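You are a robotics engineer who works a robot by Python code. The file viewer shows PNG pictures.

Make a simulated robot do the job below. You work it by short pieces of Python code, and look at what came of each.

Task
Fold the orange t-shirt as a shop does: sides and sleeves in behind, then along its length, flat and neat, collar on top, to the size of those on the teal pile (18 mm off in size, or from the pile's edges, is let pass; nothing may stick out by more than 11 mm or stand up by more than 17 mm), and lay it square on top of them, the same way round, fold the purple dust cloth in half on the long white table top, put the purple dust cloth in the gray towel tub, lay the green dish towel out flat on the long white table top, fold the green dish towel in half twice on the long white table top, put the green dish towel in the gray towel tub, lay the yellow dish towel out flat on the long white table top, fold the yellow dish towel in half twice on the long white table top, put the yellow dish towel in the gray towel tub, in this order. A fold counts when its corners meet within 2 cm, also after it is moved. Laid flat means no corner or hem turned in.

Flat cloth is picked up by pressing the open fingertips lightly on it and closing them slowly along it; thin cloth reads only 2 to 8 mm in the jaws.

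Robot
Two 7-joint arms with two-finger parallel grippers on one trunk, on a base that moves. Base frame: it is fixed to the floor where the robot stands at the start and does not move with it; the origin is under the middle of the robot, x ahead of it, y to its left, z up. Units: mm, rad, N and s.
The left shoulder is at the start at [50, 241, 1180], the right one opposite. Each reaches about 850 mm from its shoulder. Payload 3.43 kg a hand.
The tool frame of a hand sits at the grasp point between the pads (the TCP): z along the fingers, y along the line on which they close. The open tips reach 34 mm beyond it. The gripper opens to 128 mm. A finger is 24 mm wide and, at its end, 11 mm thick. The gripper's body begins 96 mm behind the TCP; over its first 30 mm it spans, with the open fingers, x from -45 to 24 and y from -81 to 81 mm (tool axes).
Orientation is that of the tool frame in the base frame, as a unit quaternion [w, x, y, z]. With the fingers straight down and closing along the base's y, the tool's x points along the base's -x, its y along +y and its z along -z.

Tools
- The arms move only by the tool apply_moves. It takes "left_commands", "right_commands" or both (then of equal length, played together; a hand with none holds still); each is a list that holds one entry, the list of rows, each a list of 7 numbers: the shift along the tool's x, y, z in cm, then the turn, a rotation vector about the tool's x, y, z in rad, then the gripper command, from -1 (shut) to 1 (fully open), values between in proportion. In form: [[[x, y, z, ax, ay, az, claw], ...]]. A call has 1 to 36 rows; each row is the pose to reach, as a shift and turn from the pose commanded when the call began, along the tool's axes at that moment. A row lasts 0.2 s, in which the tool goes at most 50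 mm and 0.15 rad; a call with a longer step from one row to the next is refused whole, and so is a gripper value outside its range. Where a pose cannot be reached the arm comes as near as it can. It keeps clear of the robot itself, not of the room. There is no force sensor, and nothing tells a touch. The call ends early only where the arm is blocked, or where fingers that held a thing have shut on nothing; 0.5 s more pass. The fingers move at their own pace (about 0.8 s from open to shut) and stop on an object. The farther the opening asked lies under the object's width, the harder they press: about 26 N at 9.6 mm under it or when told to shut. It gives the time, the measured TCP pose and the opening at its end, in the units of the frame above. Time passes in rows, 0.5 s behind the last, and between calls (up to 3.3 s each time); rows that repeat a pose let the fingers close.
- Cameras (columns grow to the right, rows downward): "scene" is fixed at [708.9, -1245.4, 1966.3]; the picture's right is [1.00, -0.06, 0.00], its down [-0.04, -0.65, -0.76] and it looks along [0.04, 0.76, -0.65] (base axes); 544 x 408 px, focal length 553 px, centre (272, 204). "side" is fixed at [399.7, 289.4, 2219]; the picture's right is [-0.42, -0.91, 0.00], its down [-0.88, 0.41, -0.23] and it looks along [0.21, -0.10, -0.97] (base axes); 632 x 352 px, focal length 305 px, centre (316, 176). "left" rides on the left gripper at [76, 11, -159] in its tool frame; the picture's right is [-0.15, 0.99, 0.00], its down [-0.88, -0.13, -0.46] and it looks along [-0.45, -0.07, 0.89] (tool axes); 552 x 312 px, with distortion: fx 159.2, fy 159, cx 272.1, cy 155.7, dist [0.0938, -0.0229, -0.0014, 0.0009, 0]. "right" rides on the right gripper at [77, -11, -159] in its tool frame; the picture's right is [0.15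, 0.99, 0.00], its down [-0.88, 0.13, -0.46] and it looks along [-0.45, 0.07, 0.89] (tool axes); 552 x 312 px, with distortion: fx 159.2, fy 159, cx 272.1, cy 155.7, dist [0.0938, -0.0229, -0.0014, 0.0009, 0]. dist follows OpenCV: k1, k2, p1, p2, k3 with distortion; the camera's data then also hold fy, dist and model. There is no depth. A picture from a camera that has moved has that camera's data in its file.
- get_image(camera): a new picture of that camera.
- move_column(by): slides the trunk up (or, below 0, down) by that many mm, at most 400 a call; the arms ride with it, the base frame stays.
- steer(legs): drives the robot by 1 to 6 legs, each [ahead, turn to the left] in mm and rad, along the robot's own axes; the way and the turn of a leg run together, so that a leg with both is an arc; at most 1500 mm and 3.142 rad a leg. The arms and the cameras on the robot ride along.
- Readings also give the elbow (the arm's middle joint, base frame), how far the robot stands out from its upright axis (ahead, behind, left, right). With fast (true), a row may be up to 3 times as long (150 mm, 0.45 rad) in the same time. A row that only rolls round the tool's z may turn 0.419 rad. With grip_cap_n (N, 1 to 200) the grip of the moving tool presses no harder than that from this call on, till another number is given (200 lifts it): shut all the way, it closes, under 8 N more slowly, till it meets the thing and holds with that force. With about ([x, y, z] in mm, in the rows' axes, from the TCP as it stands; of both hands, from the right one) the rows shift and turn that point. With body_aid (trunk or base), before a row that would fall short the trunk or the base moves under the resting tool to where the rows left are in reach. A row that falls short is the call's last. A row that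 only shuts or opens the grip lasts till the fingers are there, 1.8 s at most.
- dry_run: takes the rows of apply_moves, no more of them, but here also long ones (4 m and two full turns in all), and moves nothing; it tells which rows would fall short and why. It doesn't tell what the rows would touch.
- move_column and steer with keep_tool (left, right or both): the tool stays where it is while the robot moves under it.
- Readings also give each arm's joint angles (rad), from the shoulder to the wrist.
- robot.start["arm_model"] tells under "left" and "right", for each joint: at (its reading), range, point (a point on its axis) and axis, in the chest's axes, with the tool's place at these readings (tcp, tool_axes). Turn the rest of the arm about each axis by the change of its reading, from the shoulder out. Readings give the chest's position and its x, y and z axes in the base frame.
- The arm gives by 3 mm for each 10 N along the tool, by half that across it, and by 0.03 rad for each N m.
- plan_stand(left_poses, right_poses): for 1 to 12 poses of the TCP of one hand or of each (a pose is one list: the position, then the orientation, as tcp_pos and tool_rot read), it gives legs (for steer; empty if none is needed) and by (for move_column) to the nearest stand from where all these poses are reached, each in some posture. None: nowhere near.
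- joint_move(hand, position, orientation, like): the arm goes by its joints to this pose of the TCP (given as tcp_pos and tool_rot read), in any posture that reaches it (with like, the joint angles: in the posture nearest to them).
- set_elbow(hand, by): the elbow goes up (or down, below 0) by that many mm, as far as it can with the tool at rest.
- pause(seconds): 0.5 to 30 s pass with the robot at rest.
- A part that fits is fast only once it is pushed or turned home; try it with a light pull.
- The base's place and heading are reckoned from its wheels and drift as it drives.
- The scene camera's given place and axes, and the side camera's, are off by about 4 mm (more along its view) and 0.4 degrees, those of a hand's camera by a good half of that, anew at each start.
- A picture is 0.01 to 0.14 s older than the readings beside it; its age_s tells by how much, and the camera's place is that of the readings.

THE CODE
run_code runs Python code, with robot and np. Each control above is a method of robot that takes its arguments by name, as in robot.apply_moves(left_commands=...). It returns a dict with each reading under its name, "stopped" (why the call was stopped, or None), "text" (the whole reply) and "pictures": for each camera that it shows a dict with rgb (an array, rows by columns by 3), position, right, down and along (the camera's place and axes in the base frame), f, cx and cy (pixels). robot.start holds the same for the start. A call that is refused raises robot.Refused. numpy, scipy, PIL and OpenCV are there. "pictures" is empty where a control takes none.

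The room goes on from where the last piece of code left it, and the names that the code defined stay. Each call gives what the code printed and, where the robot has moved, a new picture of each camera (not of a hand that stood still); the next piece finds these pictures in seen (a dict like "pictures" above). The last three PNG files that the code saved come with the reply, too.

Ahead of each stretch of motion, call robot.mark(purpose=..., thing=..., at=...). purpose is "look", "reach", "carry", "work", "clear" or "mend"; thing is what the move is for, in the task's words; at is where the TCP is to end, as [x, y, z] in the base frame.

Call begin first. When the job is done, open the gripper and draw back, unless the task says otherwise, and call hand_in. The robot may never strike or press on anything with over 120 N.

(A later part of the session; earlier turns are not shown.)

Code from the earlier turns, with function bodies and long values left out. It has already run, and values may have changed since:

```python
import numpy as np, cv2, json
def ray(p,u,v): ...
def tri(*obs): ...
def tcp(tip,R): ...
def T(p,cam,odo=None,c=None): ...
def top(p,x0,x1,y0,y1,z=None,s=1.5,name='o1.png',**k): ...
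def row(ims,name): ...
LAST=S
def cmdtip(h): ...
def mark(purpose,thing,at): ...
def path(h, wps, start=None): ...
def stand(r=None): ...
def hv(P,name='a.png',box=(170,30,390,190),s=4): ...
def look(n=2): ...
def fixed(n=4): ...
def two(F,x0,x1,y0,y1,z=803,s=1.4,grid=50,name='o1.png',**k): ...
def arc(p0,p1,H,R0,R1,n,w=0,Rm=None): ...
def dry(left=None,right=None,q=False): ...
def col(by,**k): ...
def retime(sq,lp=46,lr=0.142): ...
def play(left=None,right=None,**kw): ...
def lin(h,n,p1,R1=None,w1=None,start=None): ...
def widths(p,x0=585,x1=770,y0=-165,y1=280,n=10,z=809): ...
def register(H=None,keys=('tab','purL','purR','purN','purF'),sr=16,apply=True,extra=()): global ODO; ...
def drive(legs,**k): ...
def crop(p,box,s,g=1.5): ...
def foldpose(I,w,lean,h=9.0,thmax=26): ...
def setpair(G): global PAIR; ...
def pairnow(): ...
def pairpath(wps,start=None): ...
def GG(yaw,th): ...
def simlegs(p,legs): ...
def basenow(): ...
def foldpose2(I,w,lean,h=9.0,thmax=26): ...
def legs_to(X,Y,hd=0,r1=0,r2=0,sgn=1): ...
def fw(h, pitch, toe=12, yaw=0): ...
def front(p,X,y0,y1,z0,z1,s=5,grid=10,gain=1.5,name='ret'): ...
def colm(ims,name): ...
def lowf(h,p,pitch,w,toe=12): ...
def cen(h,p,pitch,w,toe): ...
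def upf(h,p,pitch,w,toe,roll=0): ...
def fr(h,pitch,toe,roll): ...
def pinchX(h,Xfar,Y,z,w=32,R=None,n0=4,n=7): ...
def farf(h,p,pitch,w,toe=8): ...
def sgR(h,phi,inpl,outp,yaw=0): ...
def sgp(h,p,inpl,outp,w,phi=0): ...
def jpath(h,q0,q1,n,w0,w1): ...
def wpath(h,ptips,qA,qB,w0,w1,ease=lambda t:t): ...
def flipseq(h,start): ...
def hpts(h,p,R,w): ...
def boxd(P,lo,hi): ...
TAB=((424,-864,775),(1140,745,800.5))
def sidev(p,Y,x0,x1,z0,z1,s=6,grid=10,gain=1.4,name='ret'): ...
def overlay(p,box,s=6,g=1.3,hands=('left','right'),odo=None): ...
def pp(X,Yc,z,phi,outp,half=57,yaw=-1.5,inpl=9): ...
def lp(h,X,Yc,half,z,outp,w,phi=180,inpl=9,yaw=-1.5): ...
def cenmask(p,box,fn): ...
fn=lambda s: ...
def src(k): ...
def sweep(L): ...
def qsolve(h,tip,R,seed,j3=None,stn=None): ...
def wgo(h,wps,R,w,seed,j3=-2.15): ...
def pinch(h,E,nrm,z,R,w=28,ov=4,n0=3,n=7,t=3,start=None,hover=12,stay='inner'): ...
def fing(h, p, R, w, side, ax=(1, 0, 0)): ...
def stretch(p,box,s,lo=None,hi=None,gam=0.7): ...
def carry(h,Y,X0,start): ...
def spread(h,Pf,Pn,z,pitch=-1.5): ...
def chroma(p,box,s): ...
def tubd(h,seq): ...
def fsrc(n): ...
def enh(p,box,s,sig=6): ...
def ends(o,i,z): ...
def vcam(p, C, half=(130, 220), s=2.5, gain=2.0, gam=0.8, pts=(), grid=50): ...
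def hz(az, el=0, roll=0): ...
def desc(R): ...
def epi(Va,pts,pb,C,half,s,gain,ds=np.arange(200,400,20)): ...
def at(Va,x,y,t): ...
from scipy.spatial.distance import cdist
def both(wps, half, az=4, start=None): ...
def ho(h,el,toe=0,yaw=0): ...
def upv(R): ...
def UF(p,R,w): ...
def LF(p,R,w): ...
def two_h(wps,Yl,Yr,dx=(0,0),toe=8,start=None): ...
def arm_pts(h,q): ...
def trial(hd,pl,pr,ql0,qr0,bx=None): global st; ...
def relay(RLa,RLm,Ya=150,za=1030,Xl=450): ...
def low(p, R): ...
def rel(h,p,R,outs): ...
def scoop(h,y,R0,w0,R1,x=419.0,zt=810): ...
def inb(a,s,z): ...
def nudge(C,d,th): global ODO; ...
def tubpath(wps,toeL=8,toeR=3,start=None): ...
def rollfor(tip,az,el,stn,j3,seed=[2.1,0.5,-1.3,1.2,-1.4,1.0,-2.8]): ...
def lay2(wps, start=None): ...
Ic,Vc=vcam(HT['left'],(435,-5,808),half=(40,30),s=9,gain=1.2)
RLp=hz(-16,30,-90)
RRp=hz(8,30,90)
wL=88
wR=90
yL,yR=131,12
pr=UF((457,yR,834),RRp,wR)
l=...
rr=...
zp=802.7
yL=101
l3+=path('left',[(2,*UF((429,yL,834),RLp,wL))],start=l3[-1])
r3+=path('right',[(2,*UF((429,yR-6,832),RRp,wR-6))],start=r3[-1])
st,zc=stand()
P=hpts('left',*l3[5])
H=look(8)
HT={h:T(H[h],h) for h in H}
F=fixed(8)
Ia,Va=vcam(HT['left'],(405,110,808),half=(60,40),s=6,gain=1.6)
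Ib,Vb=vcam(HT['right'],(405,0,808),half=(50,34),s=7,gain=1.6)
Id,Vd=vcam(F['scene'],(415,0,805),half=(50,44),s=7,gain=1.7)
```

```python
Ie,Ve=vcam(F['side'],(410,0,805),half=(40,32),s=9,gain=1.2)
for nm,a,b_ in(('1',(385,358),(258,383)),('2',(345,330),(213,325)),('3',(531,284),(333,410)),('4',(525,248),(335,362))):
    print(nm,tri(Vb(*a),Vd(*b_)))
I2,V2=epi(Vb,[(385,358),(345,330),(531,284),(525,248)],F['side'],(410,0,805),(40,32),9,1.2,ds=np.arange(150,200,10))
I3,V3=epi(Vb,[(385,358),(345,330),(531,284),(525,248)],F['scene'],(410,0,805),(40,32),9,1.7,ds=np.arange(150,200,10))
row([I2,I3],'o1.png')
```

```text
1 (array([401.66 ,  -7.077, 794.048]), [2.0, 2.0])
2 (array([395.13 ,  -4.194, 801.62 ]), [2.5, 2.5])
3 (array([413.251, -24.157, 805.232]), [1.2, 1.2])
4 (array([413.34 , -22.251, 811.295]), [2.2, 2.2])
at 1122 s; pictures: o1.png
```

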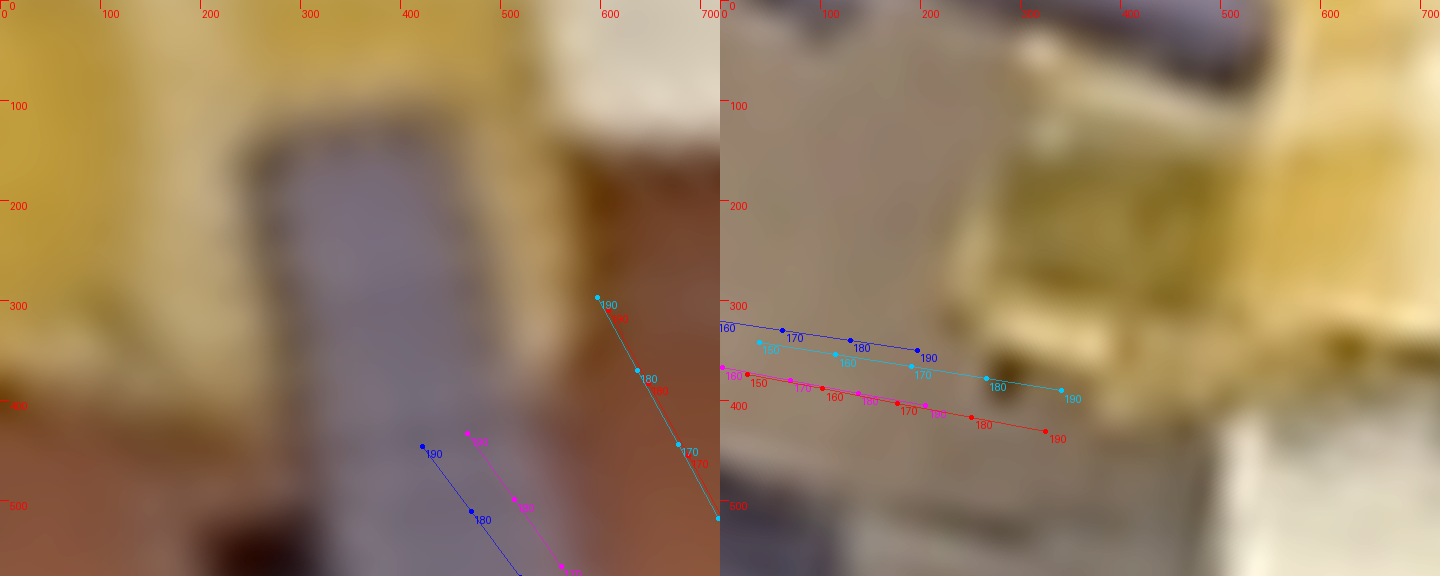

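```python
F=fixed(16);H=look(12);HT={h:T(H[h],h) for h in H}
pR,RR=cmdtip('right');w=84.1
U=pR+upv(RR)*w/2;Lw=pR-upv(RR)*w/2
pts=[U+12*RR[:,0],U-12*RR[:,0],U+12*RR[:,0]+11*upv(RR),U-12*RR[:,0]+11*upv(RR),Lw+12*RR[:,0],Lw-12*RR[:,0],(424.5,-40,800.5),(424.5,-25,800.5),(413,-24,805),(401.7,-7,794),(395,-4,801.6)]
ims=[vcam(p,(410,0,800),half=(50,50),s=6,gain=g,pts=pts)[0] for p,g in((F['side'],1.2),(F['scene'],1.7))]
row(ims,'o1.png')
Ib,Vb=vcam(HT['right'],(405,0,808),half=(50,50),s=8,gain=1.5,pts=pts);Ib.save('o2.png')
```

```text
at 1122 s; pictures: o1.png, o2.png
```

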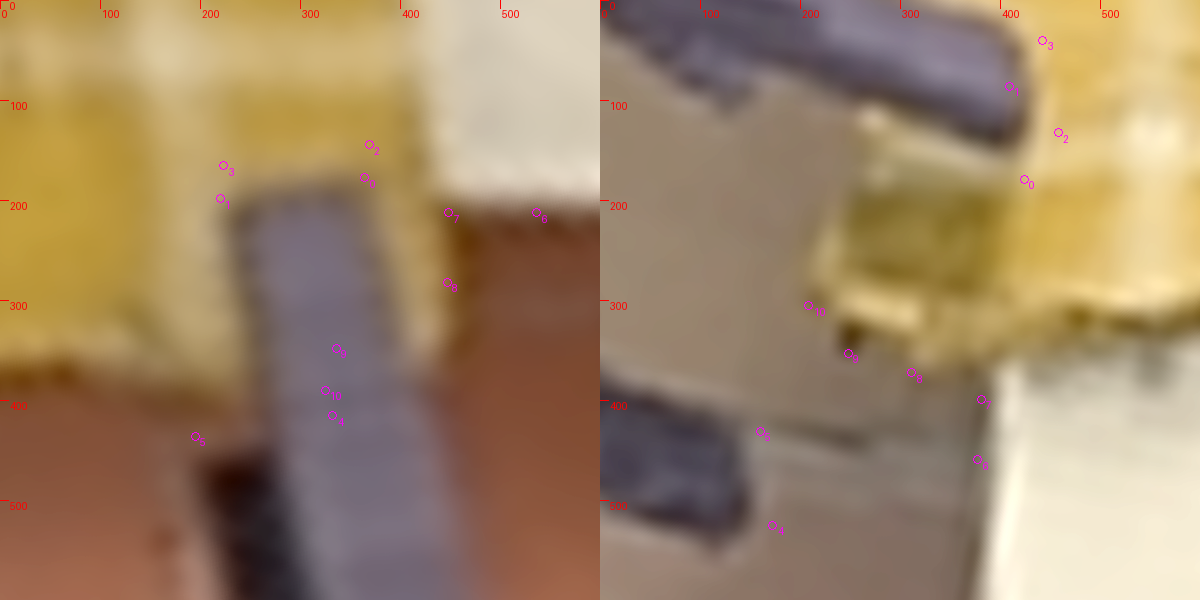

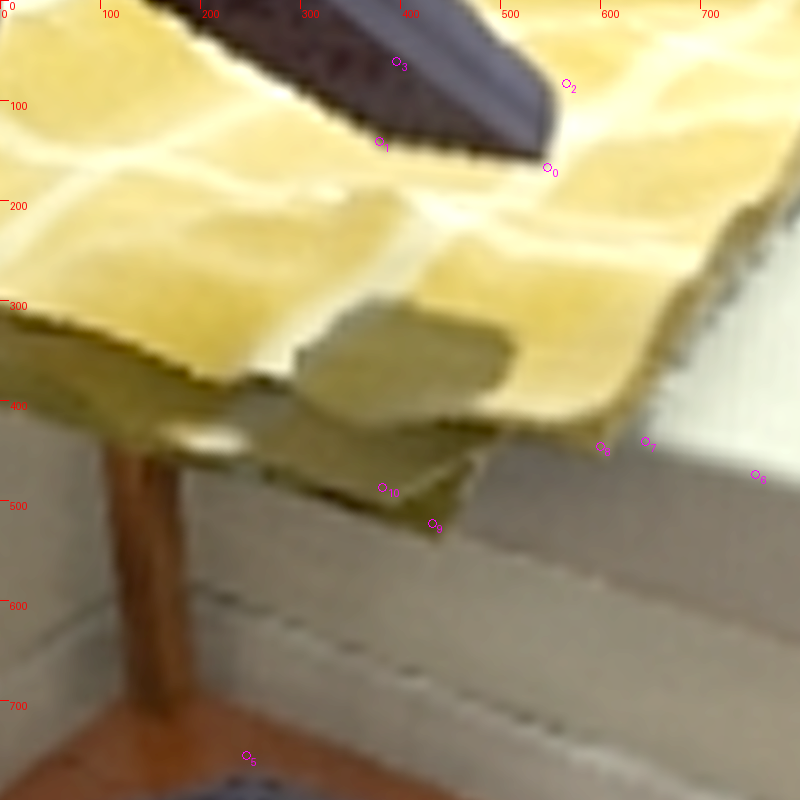

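```python
def tri2(rays):
    A=np.zeros((3,3));b=np.zeros(3)
    for o,d in rays:
        d=d/np.linalg.norm(d);M=np.eye(3)-np.outer(d,d);A+=M;b+=M@o
    X=np.linalg.solve(A,b);return X.round(1),[round(float(np.linalg.norm(np.cross(d/np.linalg.norm(d),X-o))),1) for o,d in rays]
oR=np.array([284,-91,901.])
for nm,a,g in(('4',(510,228),(453,-17.5)),('3',(502,275),(446,-19)),('1',(378,368),(428.5,-7.5)),('2',(365,345),(434,-6))):
    o,d=ray(*Vc(*a));o=np.array(o)+[2.5,0,0]
    print(nm,tri2([(o,d),(oR,np.r_[g,800.5]-oR)]),o.round())
row([stretch(H['right'],(250,120,290,160),18,20,200),stretch(F['scene'],(138,200,168,226),24,40,170)],'o1.png')
```

```text
4 (array([443.1, -22.2, 808.1]), [1.5, 1.5]) [210.   2. 951.]
3 (array([441.3, -21.2, 804.1]), [0.5, 0.5]) [210.   2. 951.]
1 (array([429.9,  -6.8, 799.8]), [0.2, 0.2]) [210.   2. 951.]
2 (array([434.9,  -5.5, 799.8]), [0.1, 0.1]) [210.   2. 951.]
at 1122 s; pictures: o1.png
```

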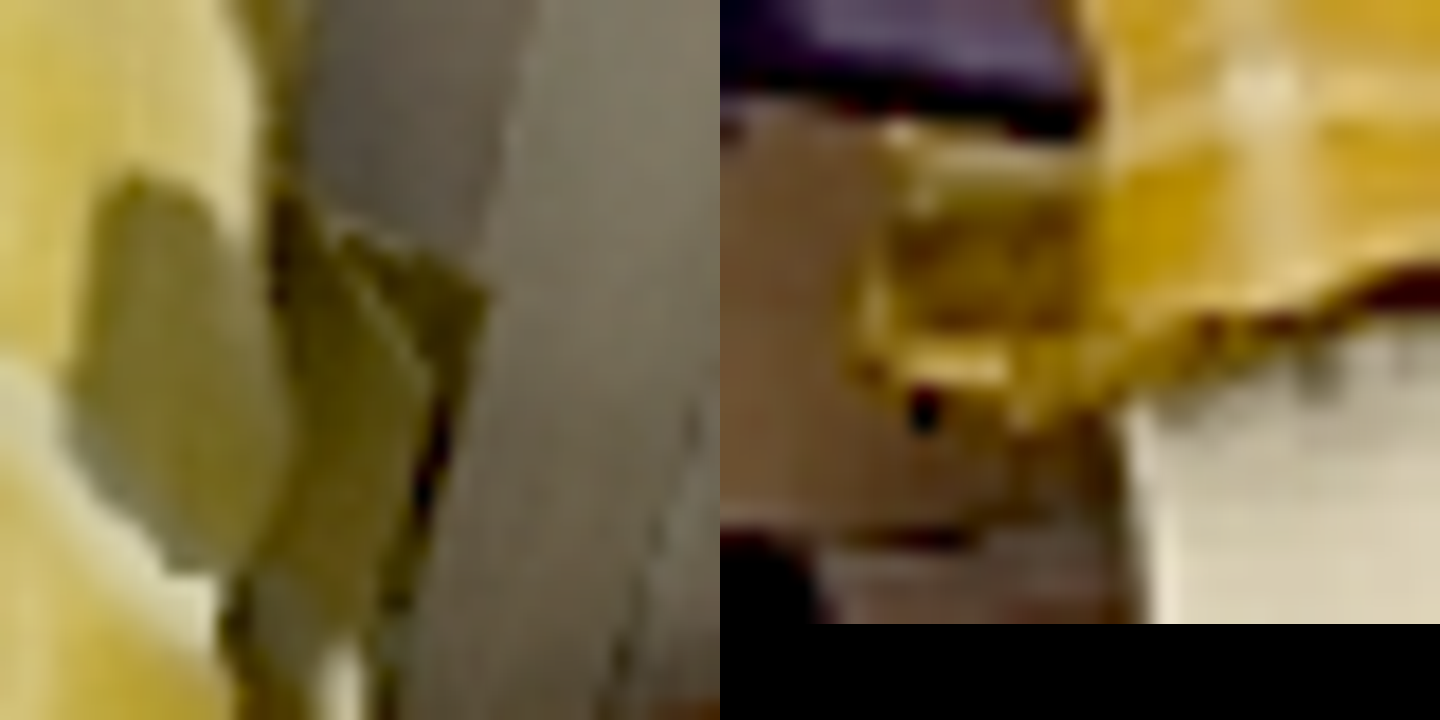

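```python
Vb0=Vb
RR1=hz(8,22,90)
s=path('right',[(5,*LF((418,-24,783),RR1,54))])
print([round(float(boxd(hpts('right',*x),*TAB)),1) for x in s])
assert dry(right=s)
mark('mend','yellow dish towel top corners',tcp(*LF((420,-24,805),RR1,3)[:2]))
r=play(right=s)
H=look(12);HT={h:T(H[h],h) for h in H};F=fixed(12)
pR,RR=cmdtip('right');w=54
U=pR+upv(RR)*w/2;Lw=pR-upv(RR)*w/2
pts=[U+12*RR[:,0],U-12*RR[:,0],Lw+12*RR[:,0],Lw-12*RR[:,0],(424.5,-40,800.5),(424.5,-25,800.5)]
Ib,Vb=vcam(HT['right'],(405,-5,808),half=(50,45),s=8,gain=1.5,pts=pts)
I2,V2=epi(Vb0,[(440,540),(395,503),(605,450),(595,412)],HT['right'],(405,-5,808),(40,45),8,1.5,ds=np.arange(170,211,10))
row([Ib,I2],'o2.png')
ims=[vcam(p,(410,0,800),half=(50,50),s=6,gain=g,pts=pts)[0] for p,g in((F['side'],1.2),(F['scene'],1.7))]
row(ims,'o1.png')
```

```text
[30.5, 24.5, 15.1, 7.9, 4.3]
right steps (np.float64(9.6), 0.041) every row is in reach
t 1123.4 stopped None | base [-21. 165.] -3.9 chest z 1214.1
  left tip [407.5 106.9 795.7] err [-0.3 -0.2 -0.2] w 88.0 q [ 0.44  0.32 -1.51  1.89 -0.57 -1.35 -0.16] elb [179. 472. 943.]
  right tip [428.2 -23.  807.8] err [ 0.2 -0.4 -0.3] w 54.1 q [ 0.58  0.91 -1.67  2.06 -0.78 -1.1   0.27] elb [ 109. -320. 1041.]
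at 1123 s; pictures: scene, right, side, o2.png, o1.png
```

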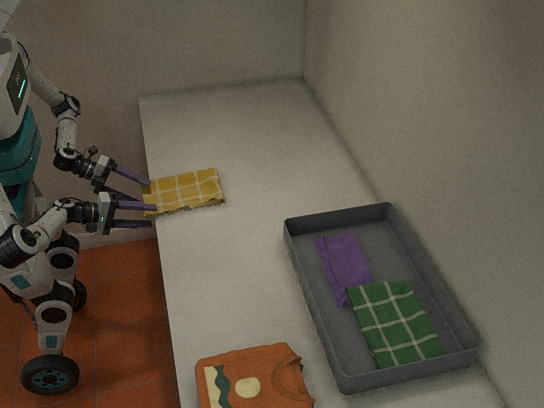

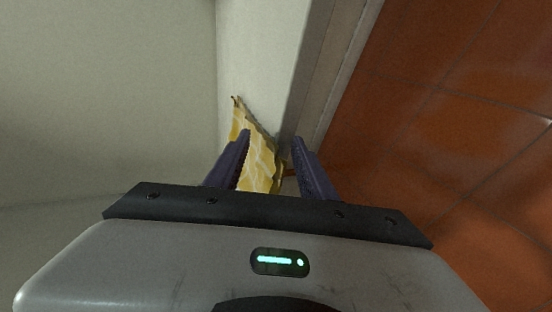

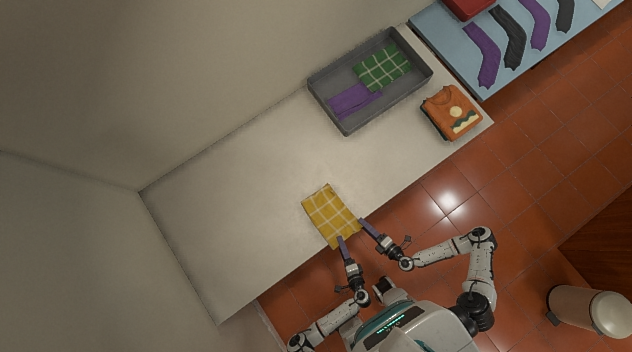

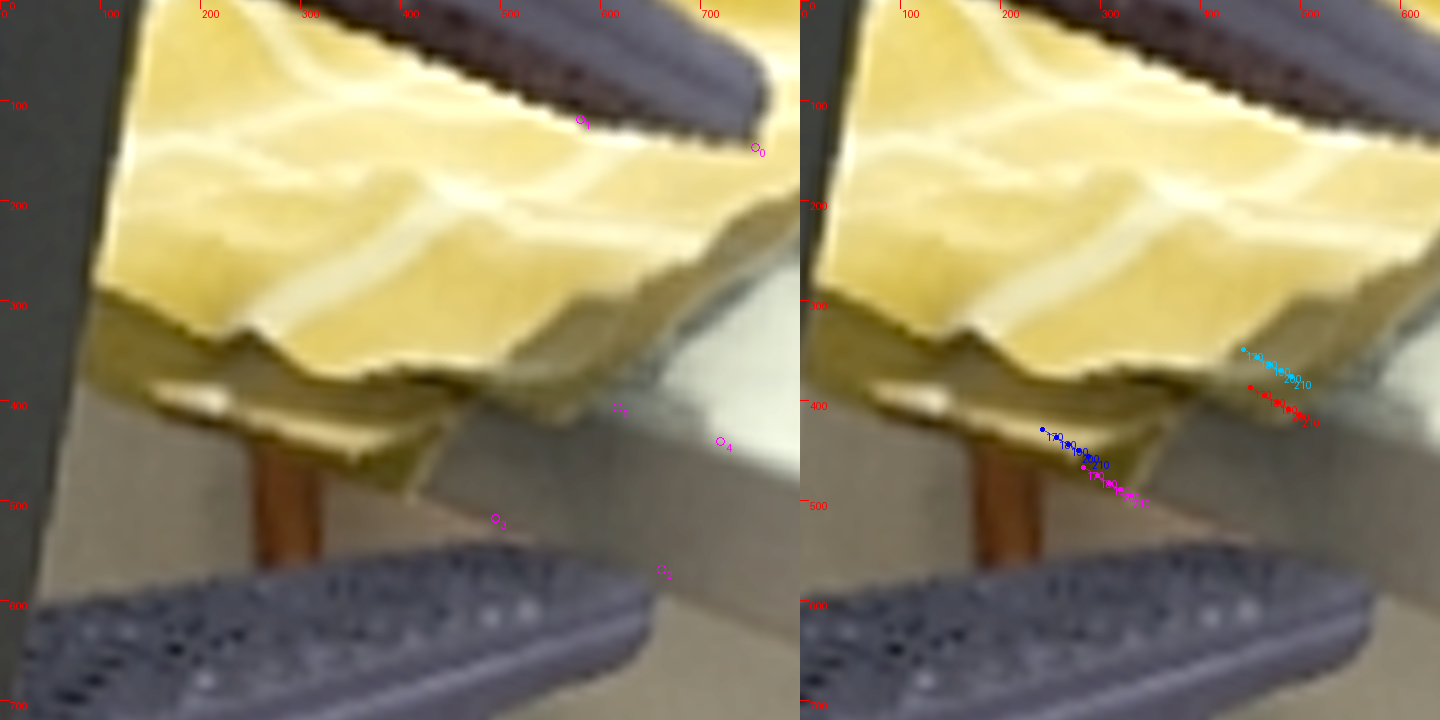

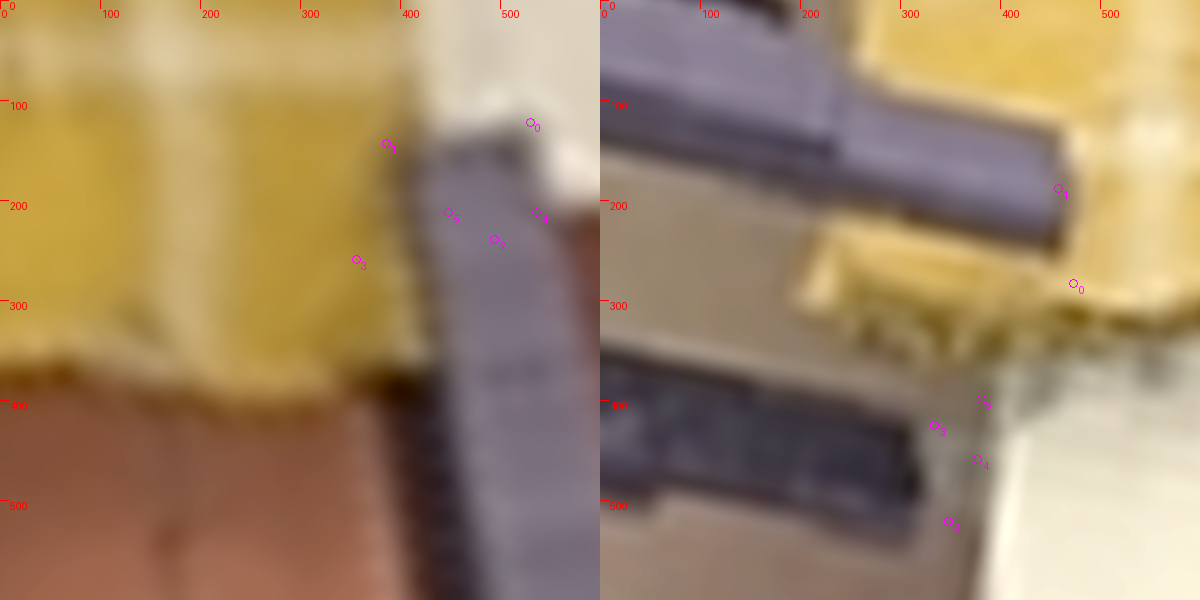

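```python
y=-23.5
s=path('right',[(2,*LF((420,y,797),RR1,38)),(3,*LF((420,y,805),RR1,22))])
a=LF((420,y,806),RR1,12);b_=LF((420,y,807),RR1,4)
s+=[(s[-1][0],RR1,12),(a[0],RR1,0),(b_[0],RR1,0),(b_[0],RR1,0),(b_[0],RR1,0)]
print([round(float(boxd(hpts('right',*x),*TAB)),1) for x in s])
r=play(right=s)
H=look(10);HT={h:T(H[h],h) for h in H};F=fixed(12)
Ib,Vb=vcam(HT['right'],(405,-5,808),half=(50,45),s=8,gain=1.5)
Ia,Va=vcam(HT['left'],(405,30,808),half=(50,45),s=6,gain=1.5)
row([Ib,Ia],'o2.png')
ims=[vcam(p,(410,0,800),half=(50,50),s=6,gain=g)[0] for p,g in((F['side'],1.2),(F['scene'],1.7))]
row(ims,'o1.png')
```

```text
[3.2, 2.3, 2.4, 3.3, 5.1, 4.6, 4.3, 5.7, 5.7, 5.7]
t 1126.7 stopped None | base [-21. 165.] -3.9 chest z 1214.1
  left tip [407.7 106.9 795.8] err [-0.2 -0.1 -0.1] w 88.0 q [ 0.44  0.32 -1.51  1.89 -0.57 -1.35 -0.16] elb [179. 472. 943.]
  right tip [420.7 -23.4 809.1] err [-0.   0.   0.2] w 2.4 q [ 0.56  0.92 -1.67  2.08 -0.8  -1.11  0.27] elb [ 105. -321. 1040.]
at 1127 s; pictures: scene, right, side, o2.png, o1.png
```

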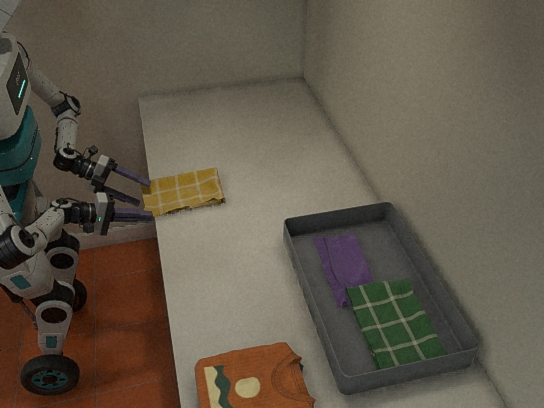

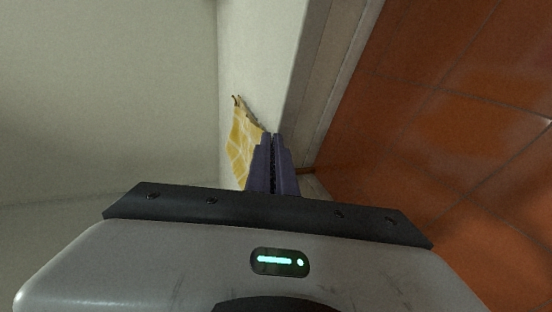

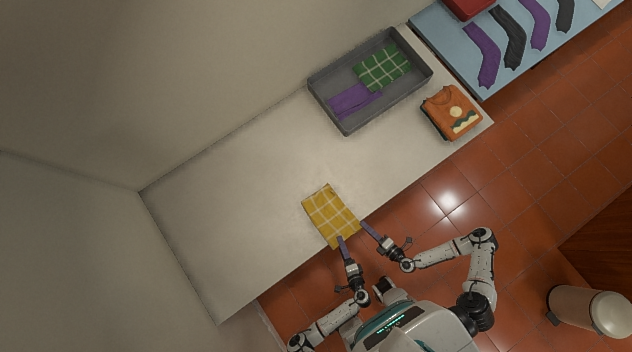

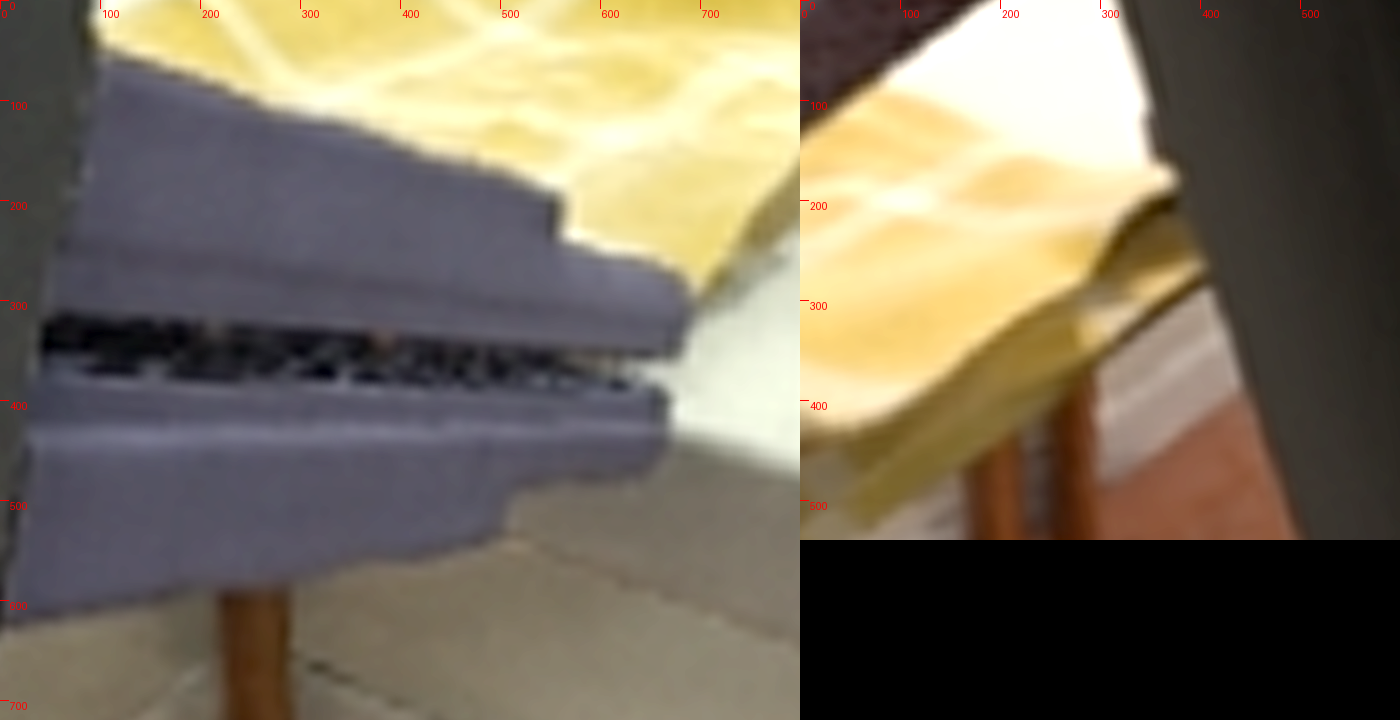

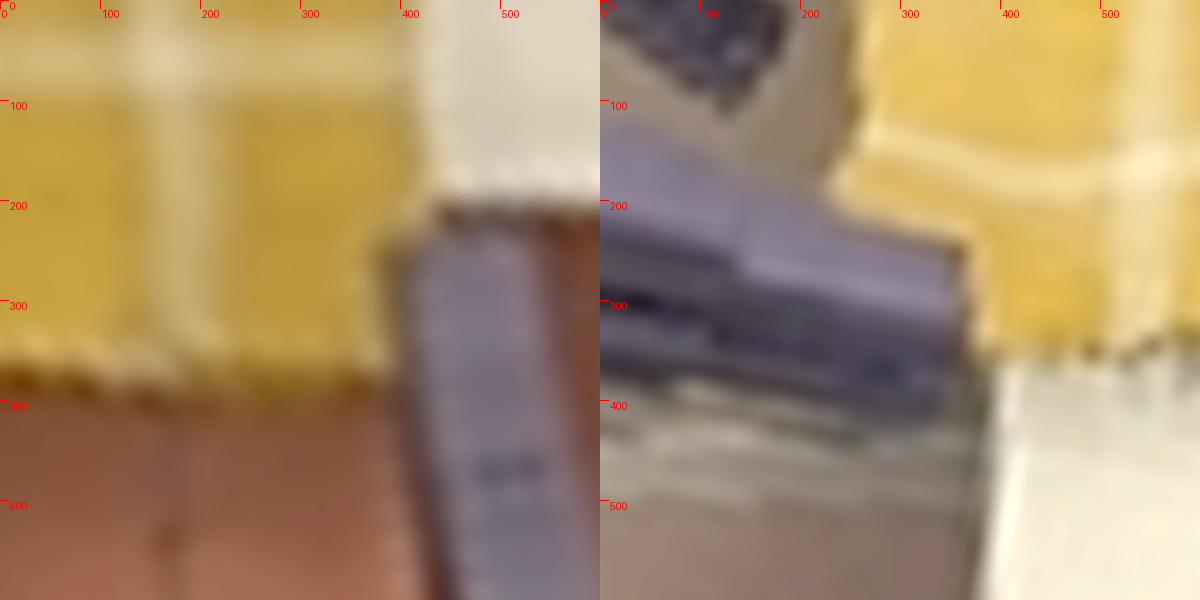

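```python
s=path('right',[(3,(416,-21,822),RR1,0),(4,(413,-4.5,824),RR1,0)])
r=play(right=s)
H=look(10);HT={h:T(H[h],h) for h in H};F=fixed(12)
Ib,Vb=vcam(HT['right'],(405,-5,808),half=(50,45),s=8,gain=1.5)
Ia,Va=vcam(HT['left'],(405,80,808),half=(75,55),s=4.5,gain=1.5)
row([Ib,Ia],'o2.png')
row([top(F['side'],360,700,-80,220,z=808,s=1.8,name='ret',grid=50),vcam(F['scene'],(520,30,805),half=(160,110),s=2.7,gain=1.6)[0]],'o1.png')
```

```text
t 1128.4 stopped None | base [-21. 165.] -3.9 chest z 1214.1
  left tip [407.6 106.8 795.8] err [-0.2 -0.2 -0.1] w 88.0 q [ 0.44  0.32 -1.51  1.89 -0.57 -1.35 -0.16] elb [179. 472. 943.]
  right tip [412.9  -5.4 824. ] err [-0.1 -0.9  0. ] w 2.4 q [ 0.55  0.89 -1.66  2.14 -0.77 -1.17  0.2 ] elb [ 108. -315. 1034.]
at 1128 s; pictures: scene, right, side, o2.png, o1.png
```

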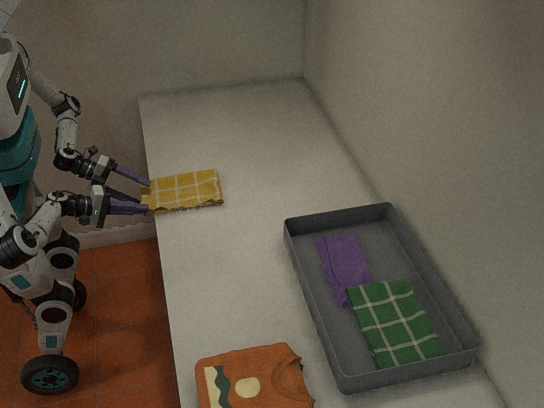

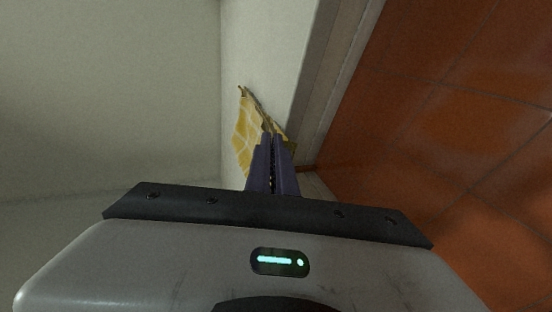

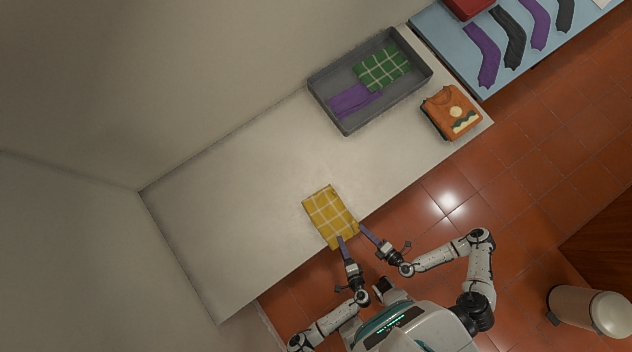

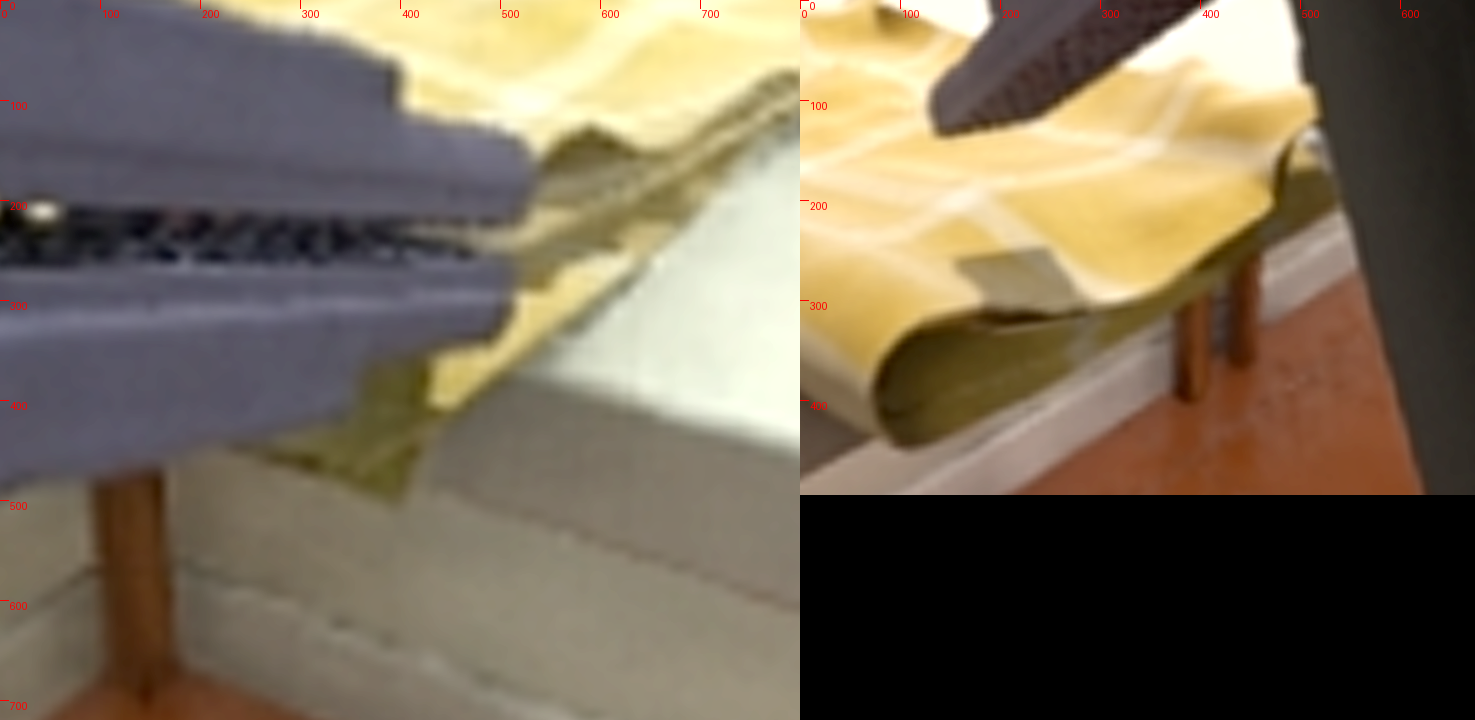

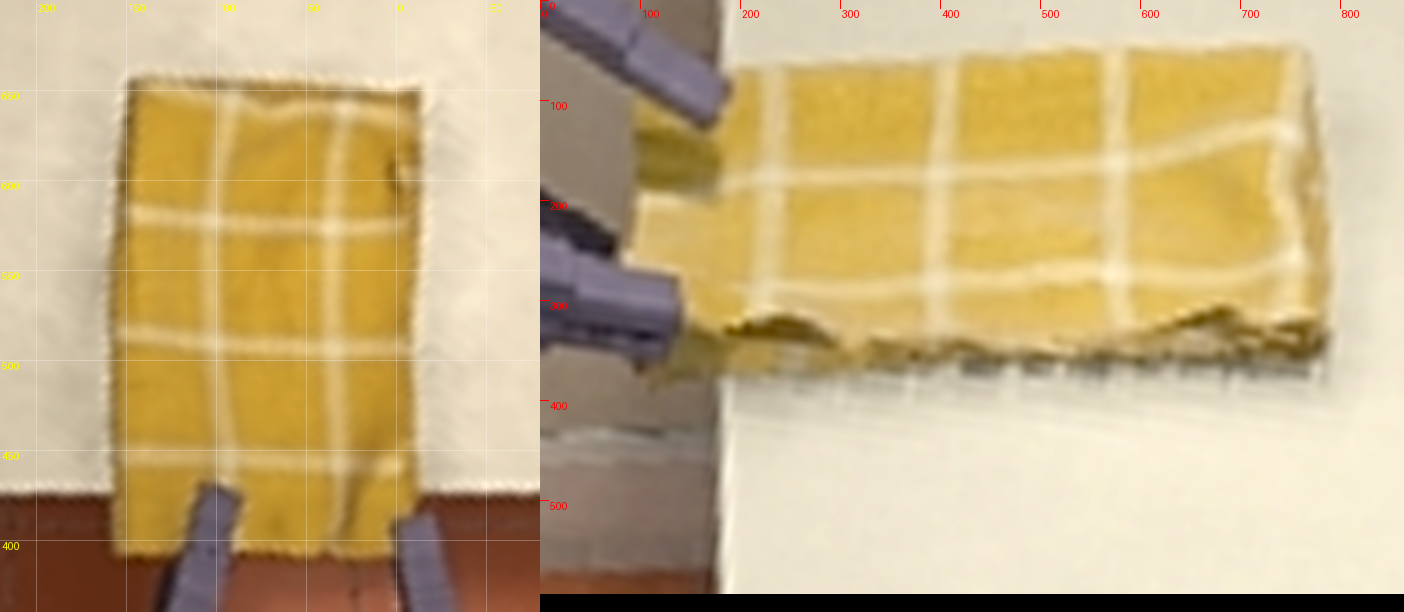

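```python
p0=cmdtip('right')[0]-upv(RR1)*1.2
s=rel('right',p0,RR1,[(4,(-30,1,0),26),(3,(-32,6,-36),62)])
s+=path('right',[(3,*LF((414,6,778),RR1,62))],start=s[-1])
print([round(float(boxd(hpts('right',*x),*TAB)),1) for x in s],[round(cdist(hpts('left',*cmdtip('left'),88),hpts('right',*x)).min()) for x in s[::3]])
assert dry(right=s)
r=play(right=s)
H=look(10);HT={h:T(H[h],h) for h in H};F=fixed(12)
Ib,Vb=vcam(HT['right'],(405,-5,808),half=(50,45),s=8,gain=1.5)
Id,Vd=vcam(F['scene'],(410,0,800),half=(50,50),s=6,gain=1.7)
row([Ib,Id],'o2.png')
row([top(F['side'],360,700,-80,220,z=808,s=1.8,name='ret',grid=50),vcam(F['scene'],(520,30,805),half=(160,110),s=2.7,gain=1.6)[0]],'o1.png')
```

```text
[17.4, 17.7, 18.1, 18.5, 22.1, 31.3, 41.0, 45.5, 42.5, 40.8, 41.8, 33.1, 17.0, 8.3] [60, 61, 64, 58, 46]
right steps (np.float64(16.8), 0.0) every row is in reach
t 1131.5 stopped None | base [-21. 165.] -3.9 chest z 1213.7
  left tip [407.7 106.9 795.8] err [-0.2 -0.1 -0.1] w 88.0 q [ 0.44  0.32 -1.51  1.9  -0.57 -1.35 -0.16] elb [179. 472. 942.]
  right tip [425.5   7.2 807. ] err [ 0.  -0.4  0.2] w 62.1 q [ 0.55  0.82 -1.66  2.05 -0.77 -1.16  0.21] elb [ 117. -300. 1020.]
at 1132 s; pictures: scene, right, side, o2.png, o1.png
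```

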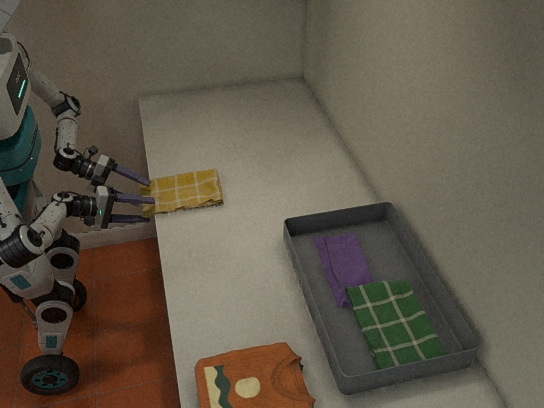

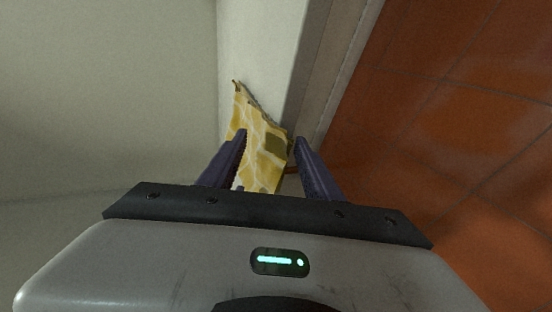

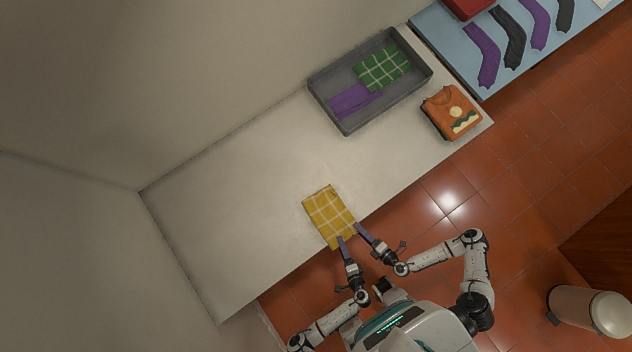

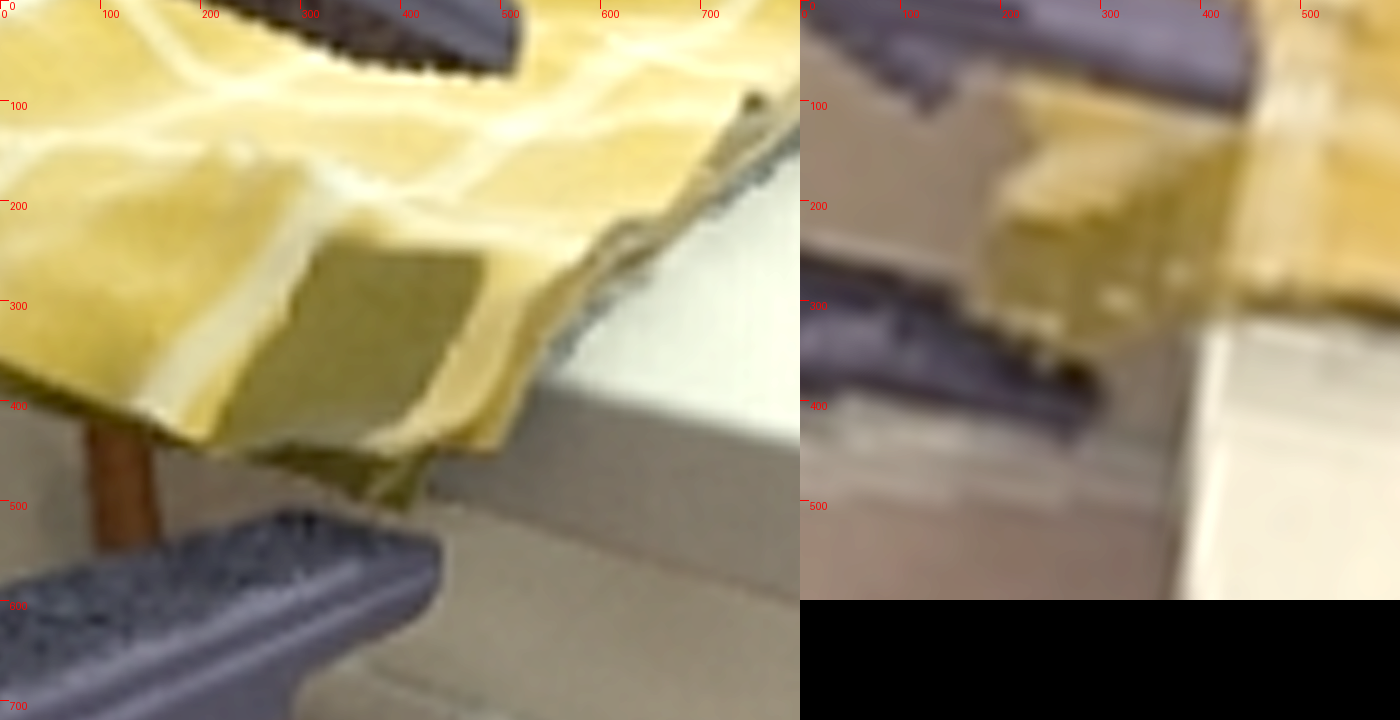

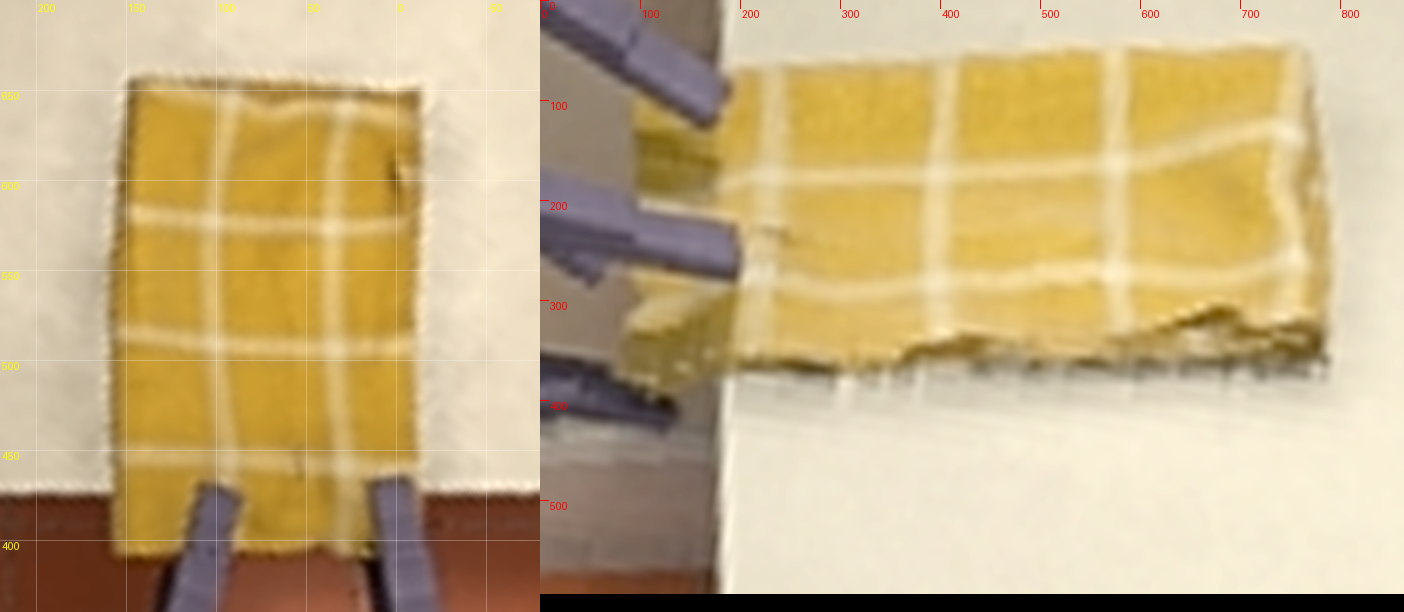

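```python
F=fixed(24)
pts=[(408,512),(368,497),(497,450),(365,445)]
I3,V3=epi(Vb,pts,F['scene'],(410,0,800),(40,32),9,1.7,ds=np.arange(160,211,10))
I2,V2=epi(Vb,pts,HT['left'],(400,5,800),(40,32),9,1.7,ds=np.arange(160,211,10))
row([I3,I2],'o1.png')
for x,y in pts:
    o,d=ray(*Vb(x,y));print([(t,(o+d*t).round().tolist()) for t in (170,180,190,200)])
row([stretch(H['right'],(262,120,302,160),18,20,200),stretch(F['scene'],(136,198,166,224),27,30,170)],'o2.png')
```

```text
[(170, [385.0, -18.0, 800.0]), (180, [392.0, -14.0, 795.0]), (190, [400.0, -9.0, 790.0]), (200, [407.0, -5.0, 785.0])]
[(170, [383.0, -14.0, 802.0]), (180, [391.0, -9.0, 797.0]), (190, [398.0, -5.0, 792.0]), (200, [405.0, 0.0, 787.0])]
[(170, [393.0, -25.0, 807.0]), (180, [401.0, -21.0, 802.0]), (190, [409.0, -17.0, 797.0]), (200, [416.0, -13.0, 792.0])]
[(170, [386.0, -12.0, 807.0]), (180, [393.0, -7.0, 802.0]), (190, [400.0, -3.0, 797.0]), (200, [408.0, 2.0, 793.0])]
at 1132 s; pictures: o1.png, o2.png
```

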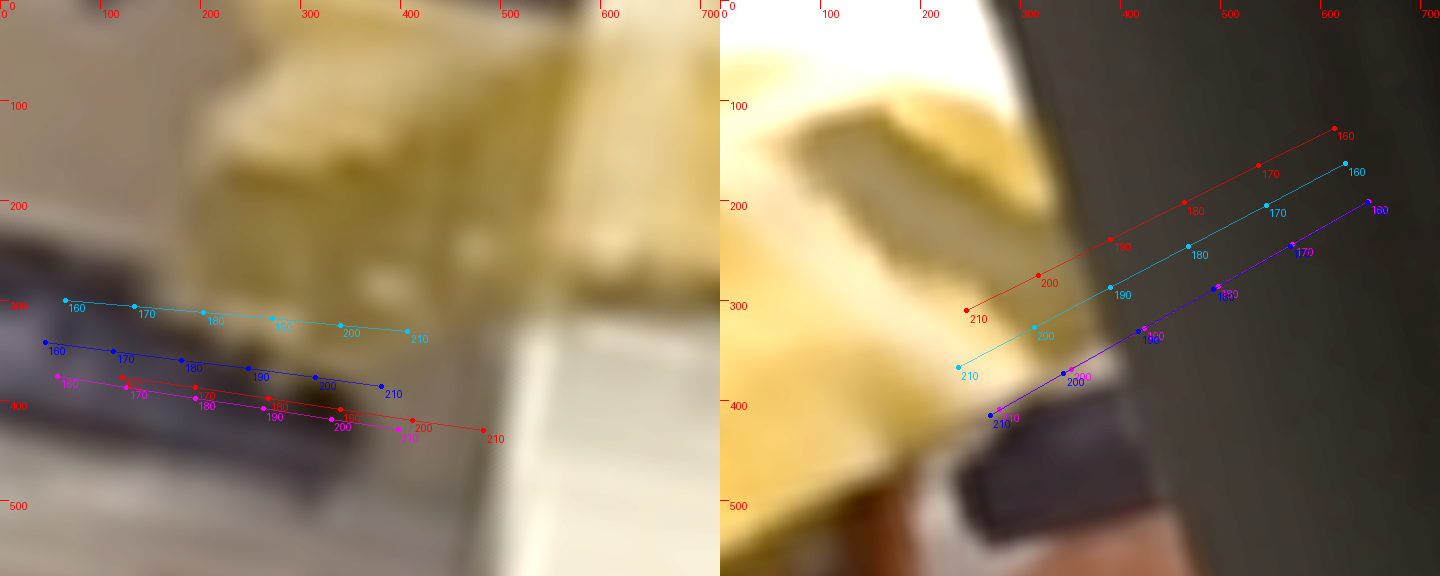

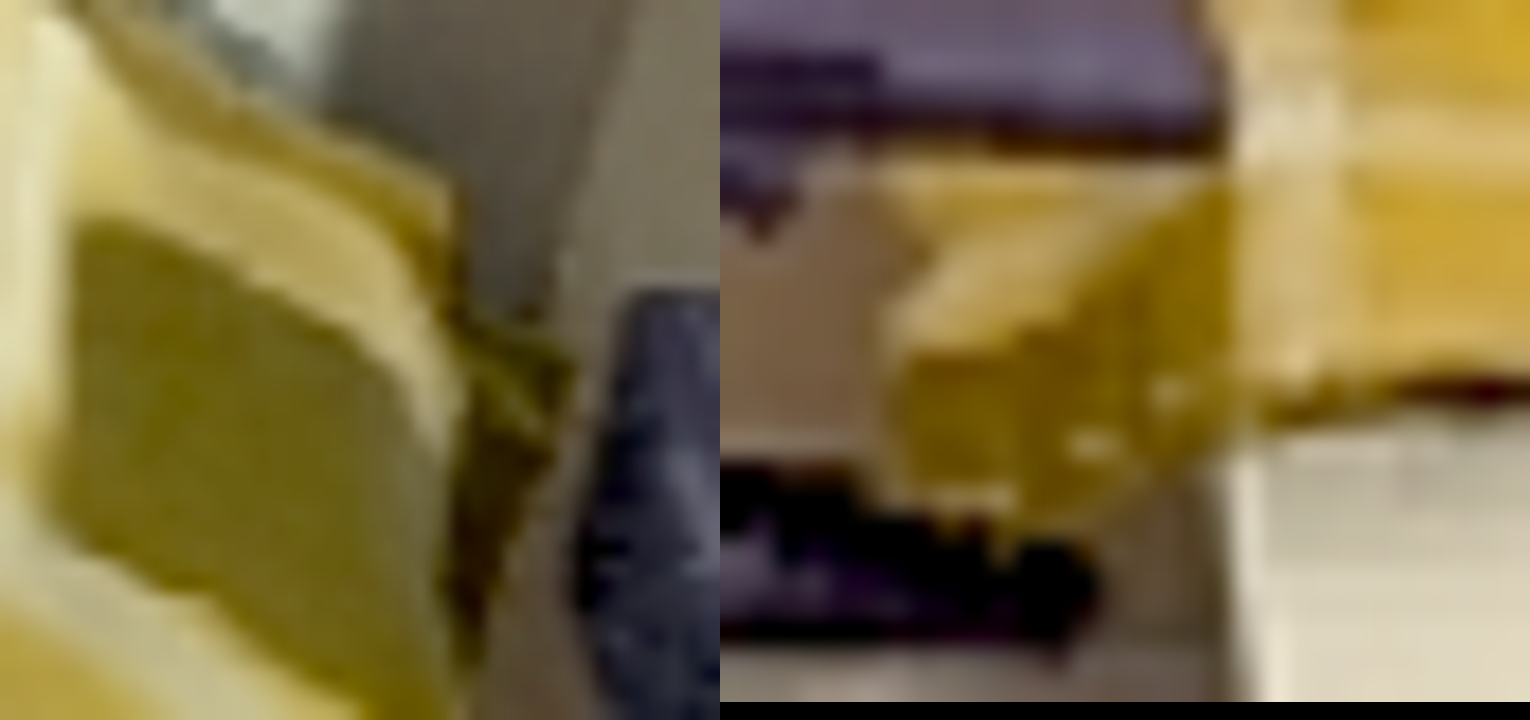

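```python
H=look(24);HT={h:T(H[h],h) for h in H}
Ib,Vb=vcam(HT['right'],(412,-10,802),half=(36,28),s=14,gain=1.35,gam=1.0,pts=[(424.5,y,800.5) for y in (-30,-20,-10)]+[(424.5,y,807) for y in (-20,-10)]+[(424.5,y,811) for y in (-20,-10)])
Ib.save('o1.png')
Ia,Va=vcam(HT['left'],(400,60,805),half=(60,45),s=7,gain=1.4);Ia.save('o2.png')
```

```text
at 1132 s; pictures: o1.png, o2.png
```

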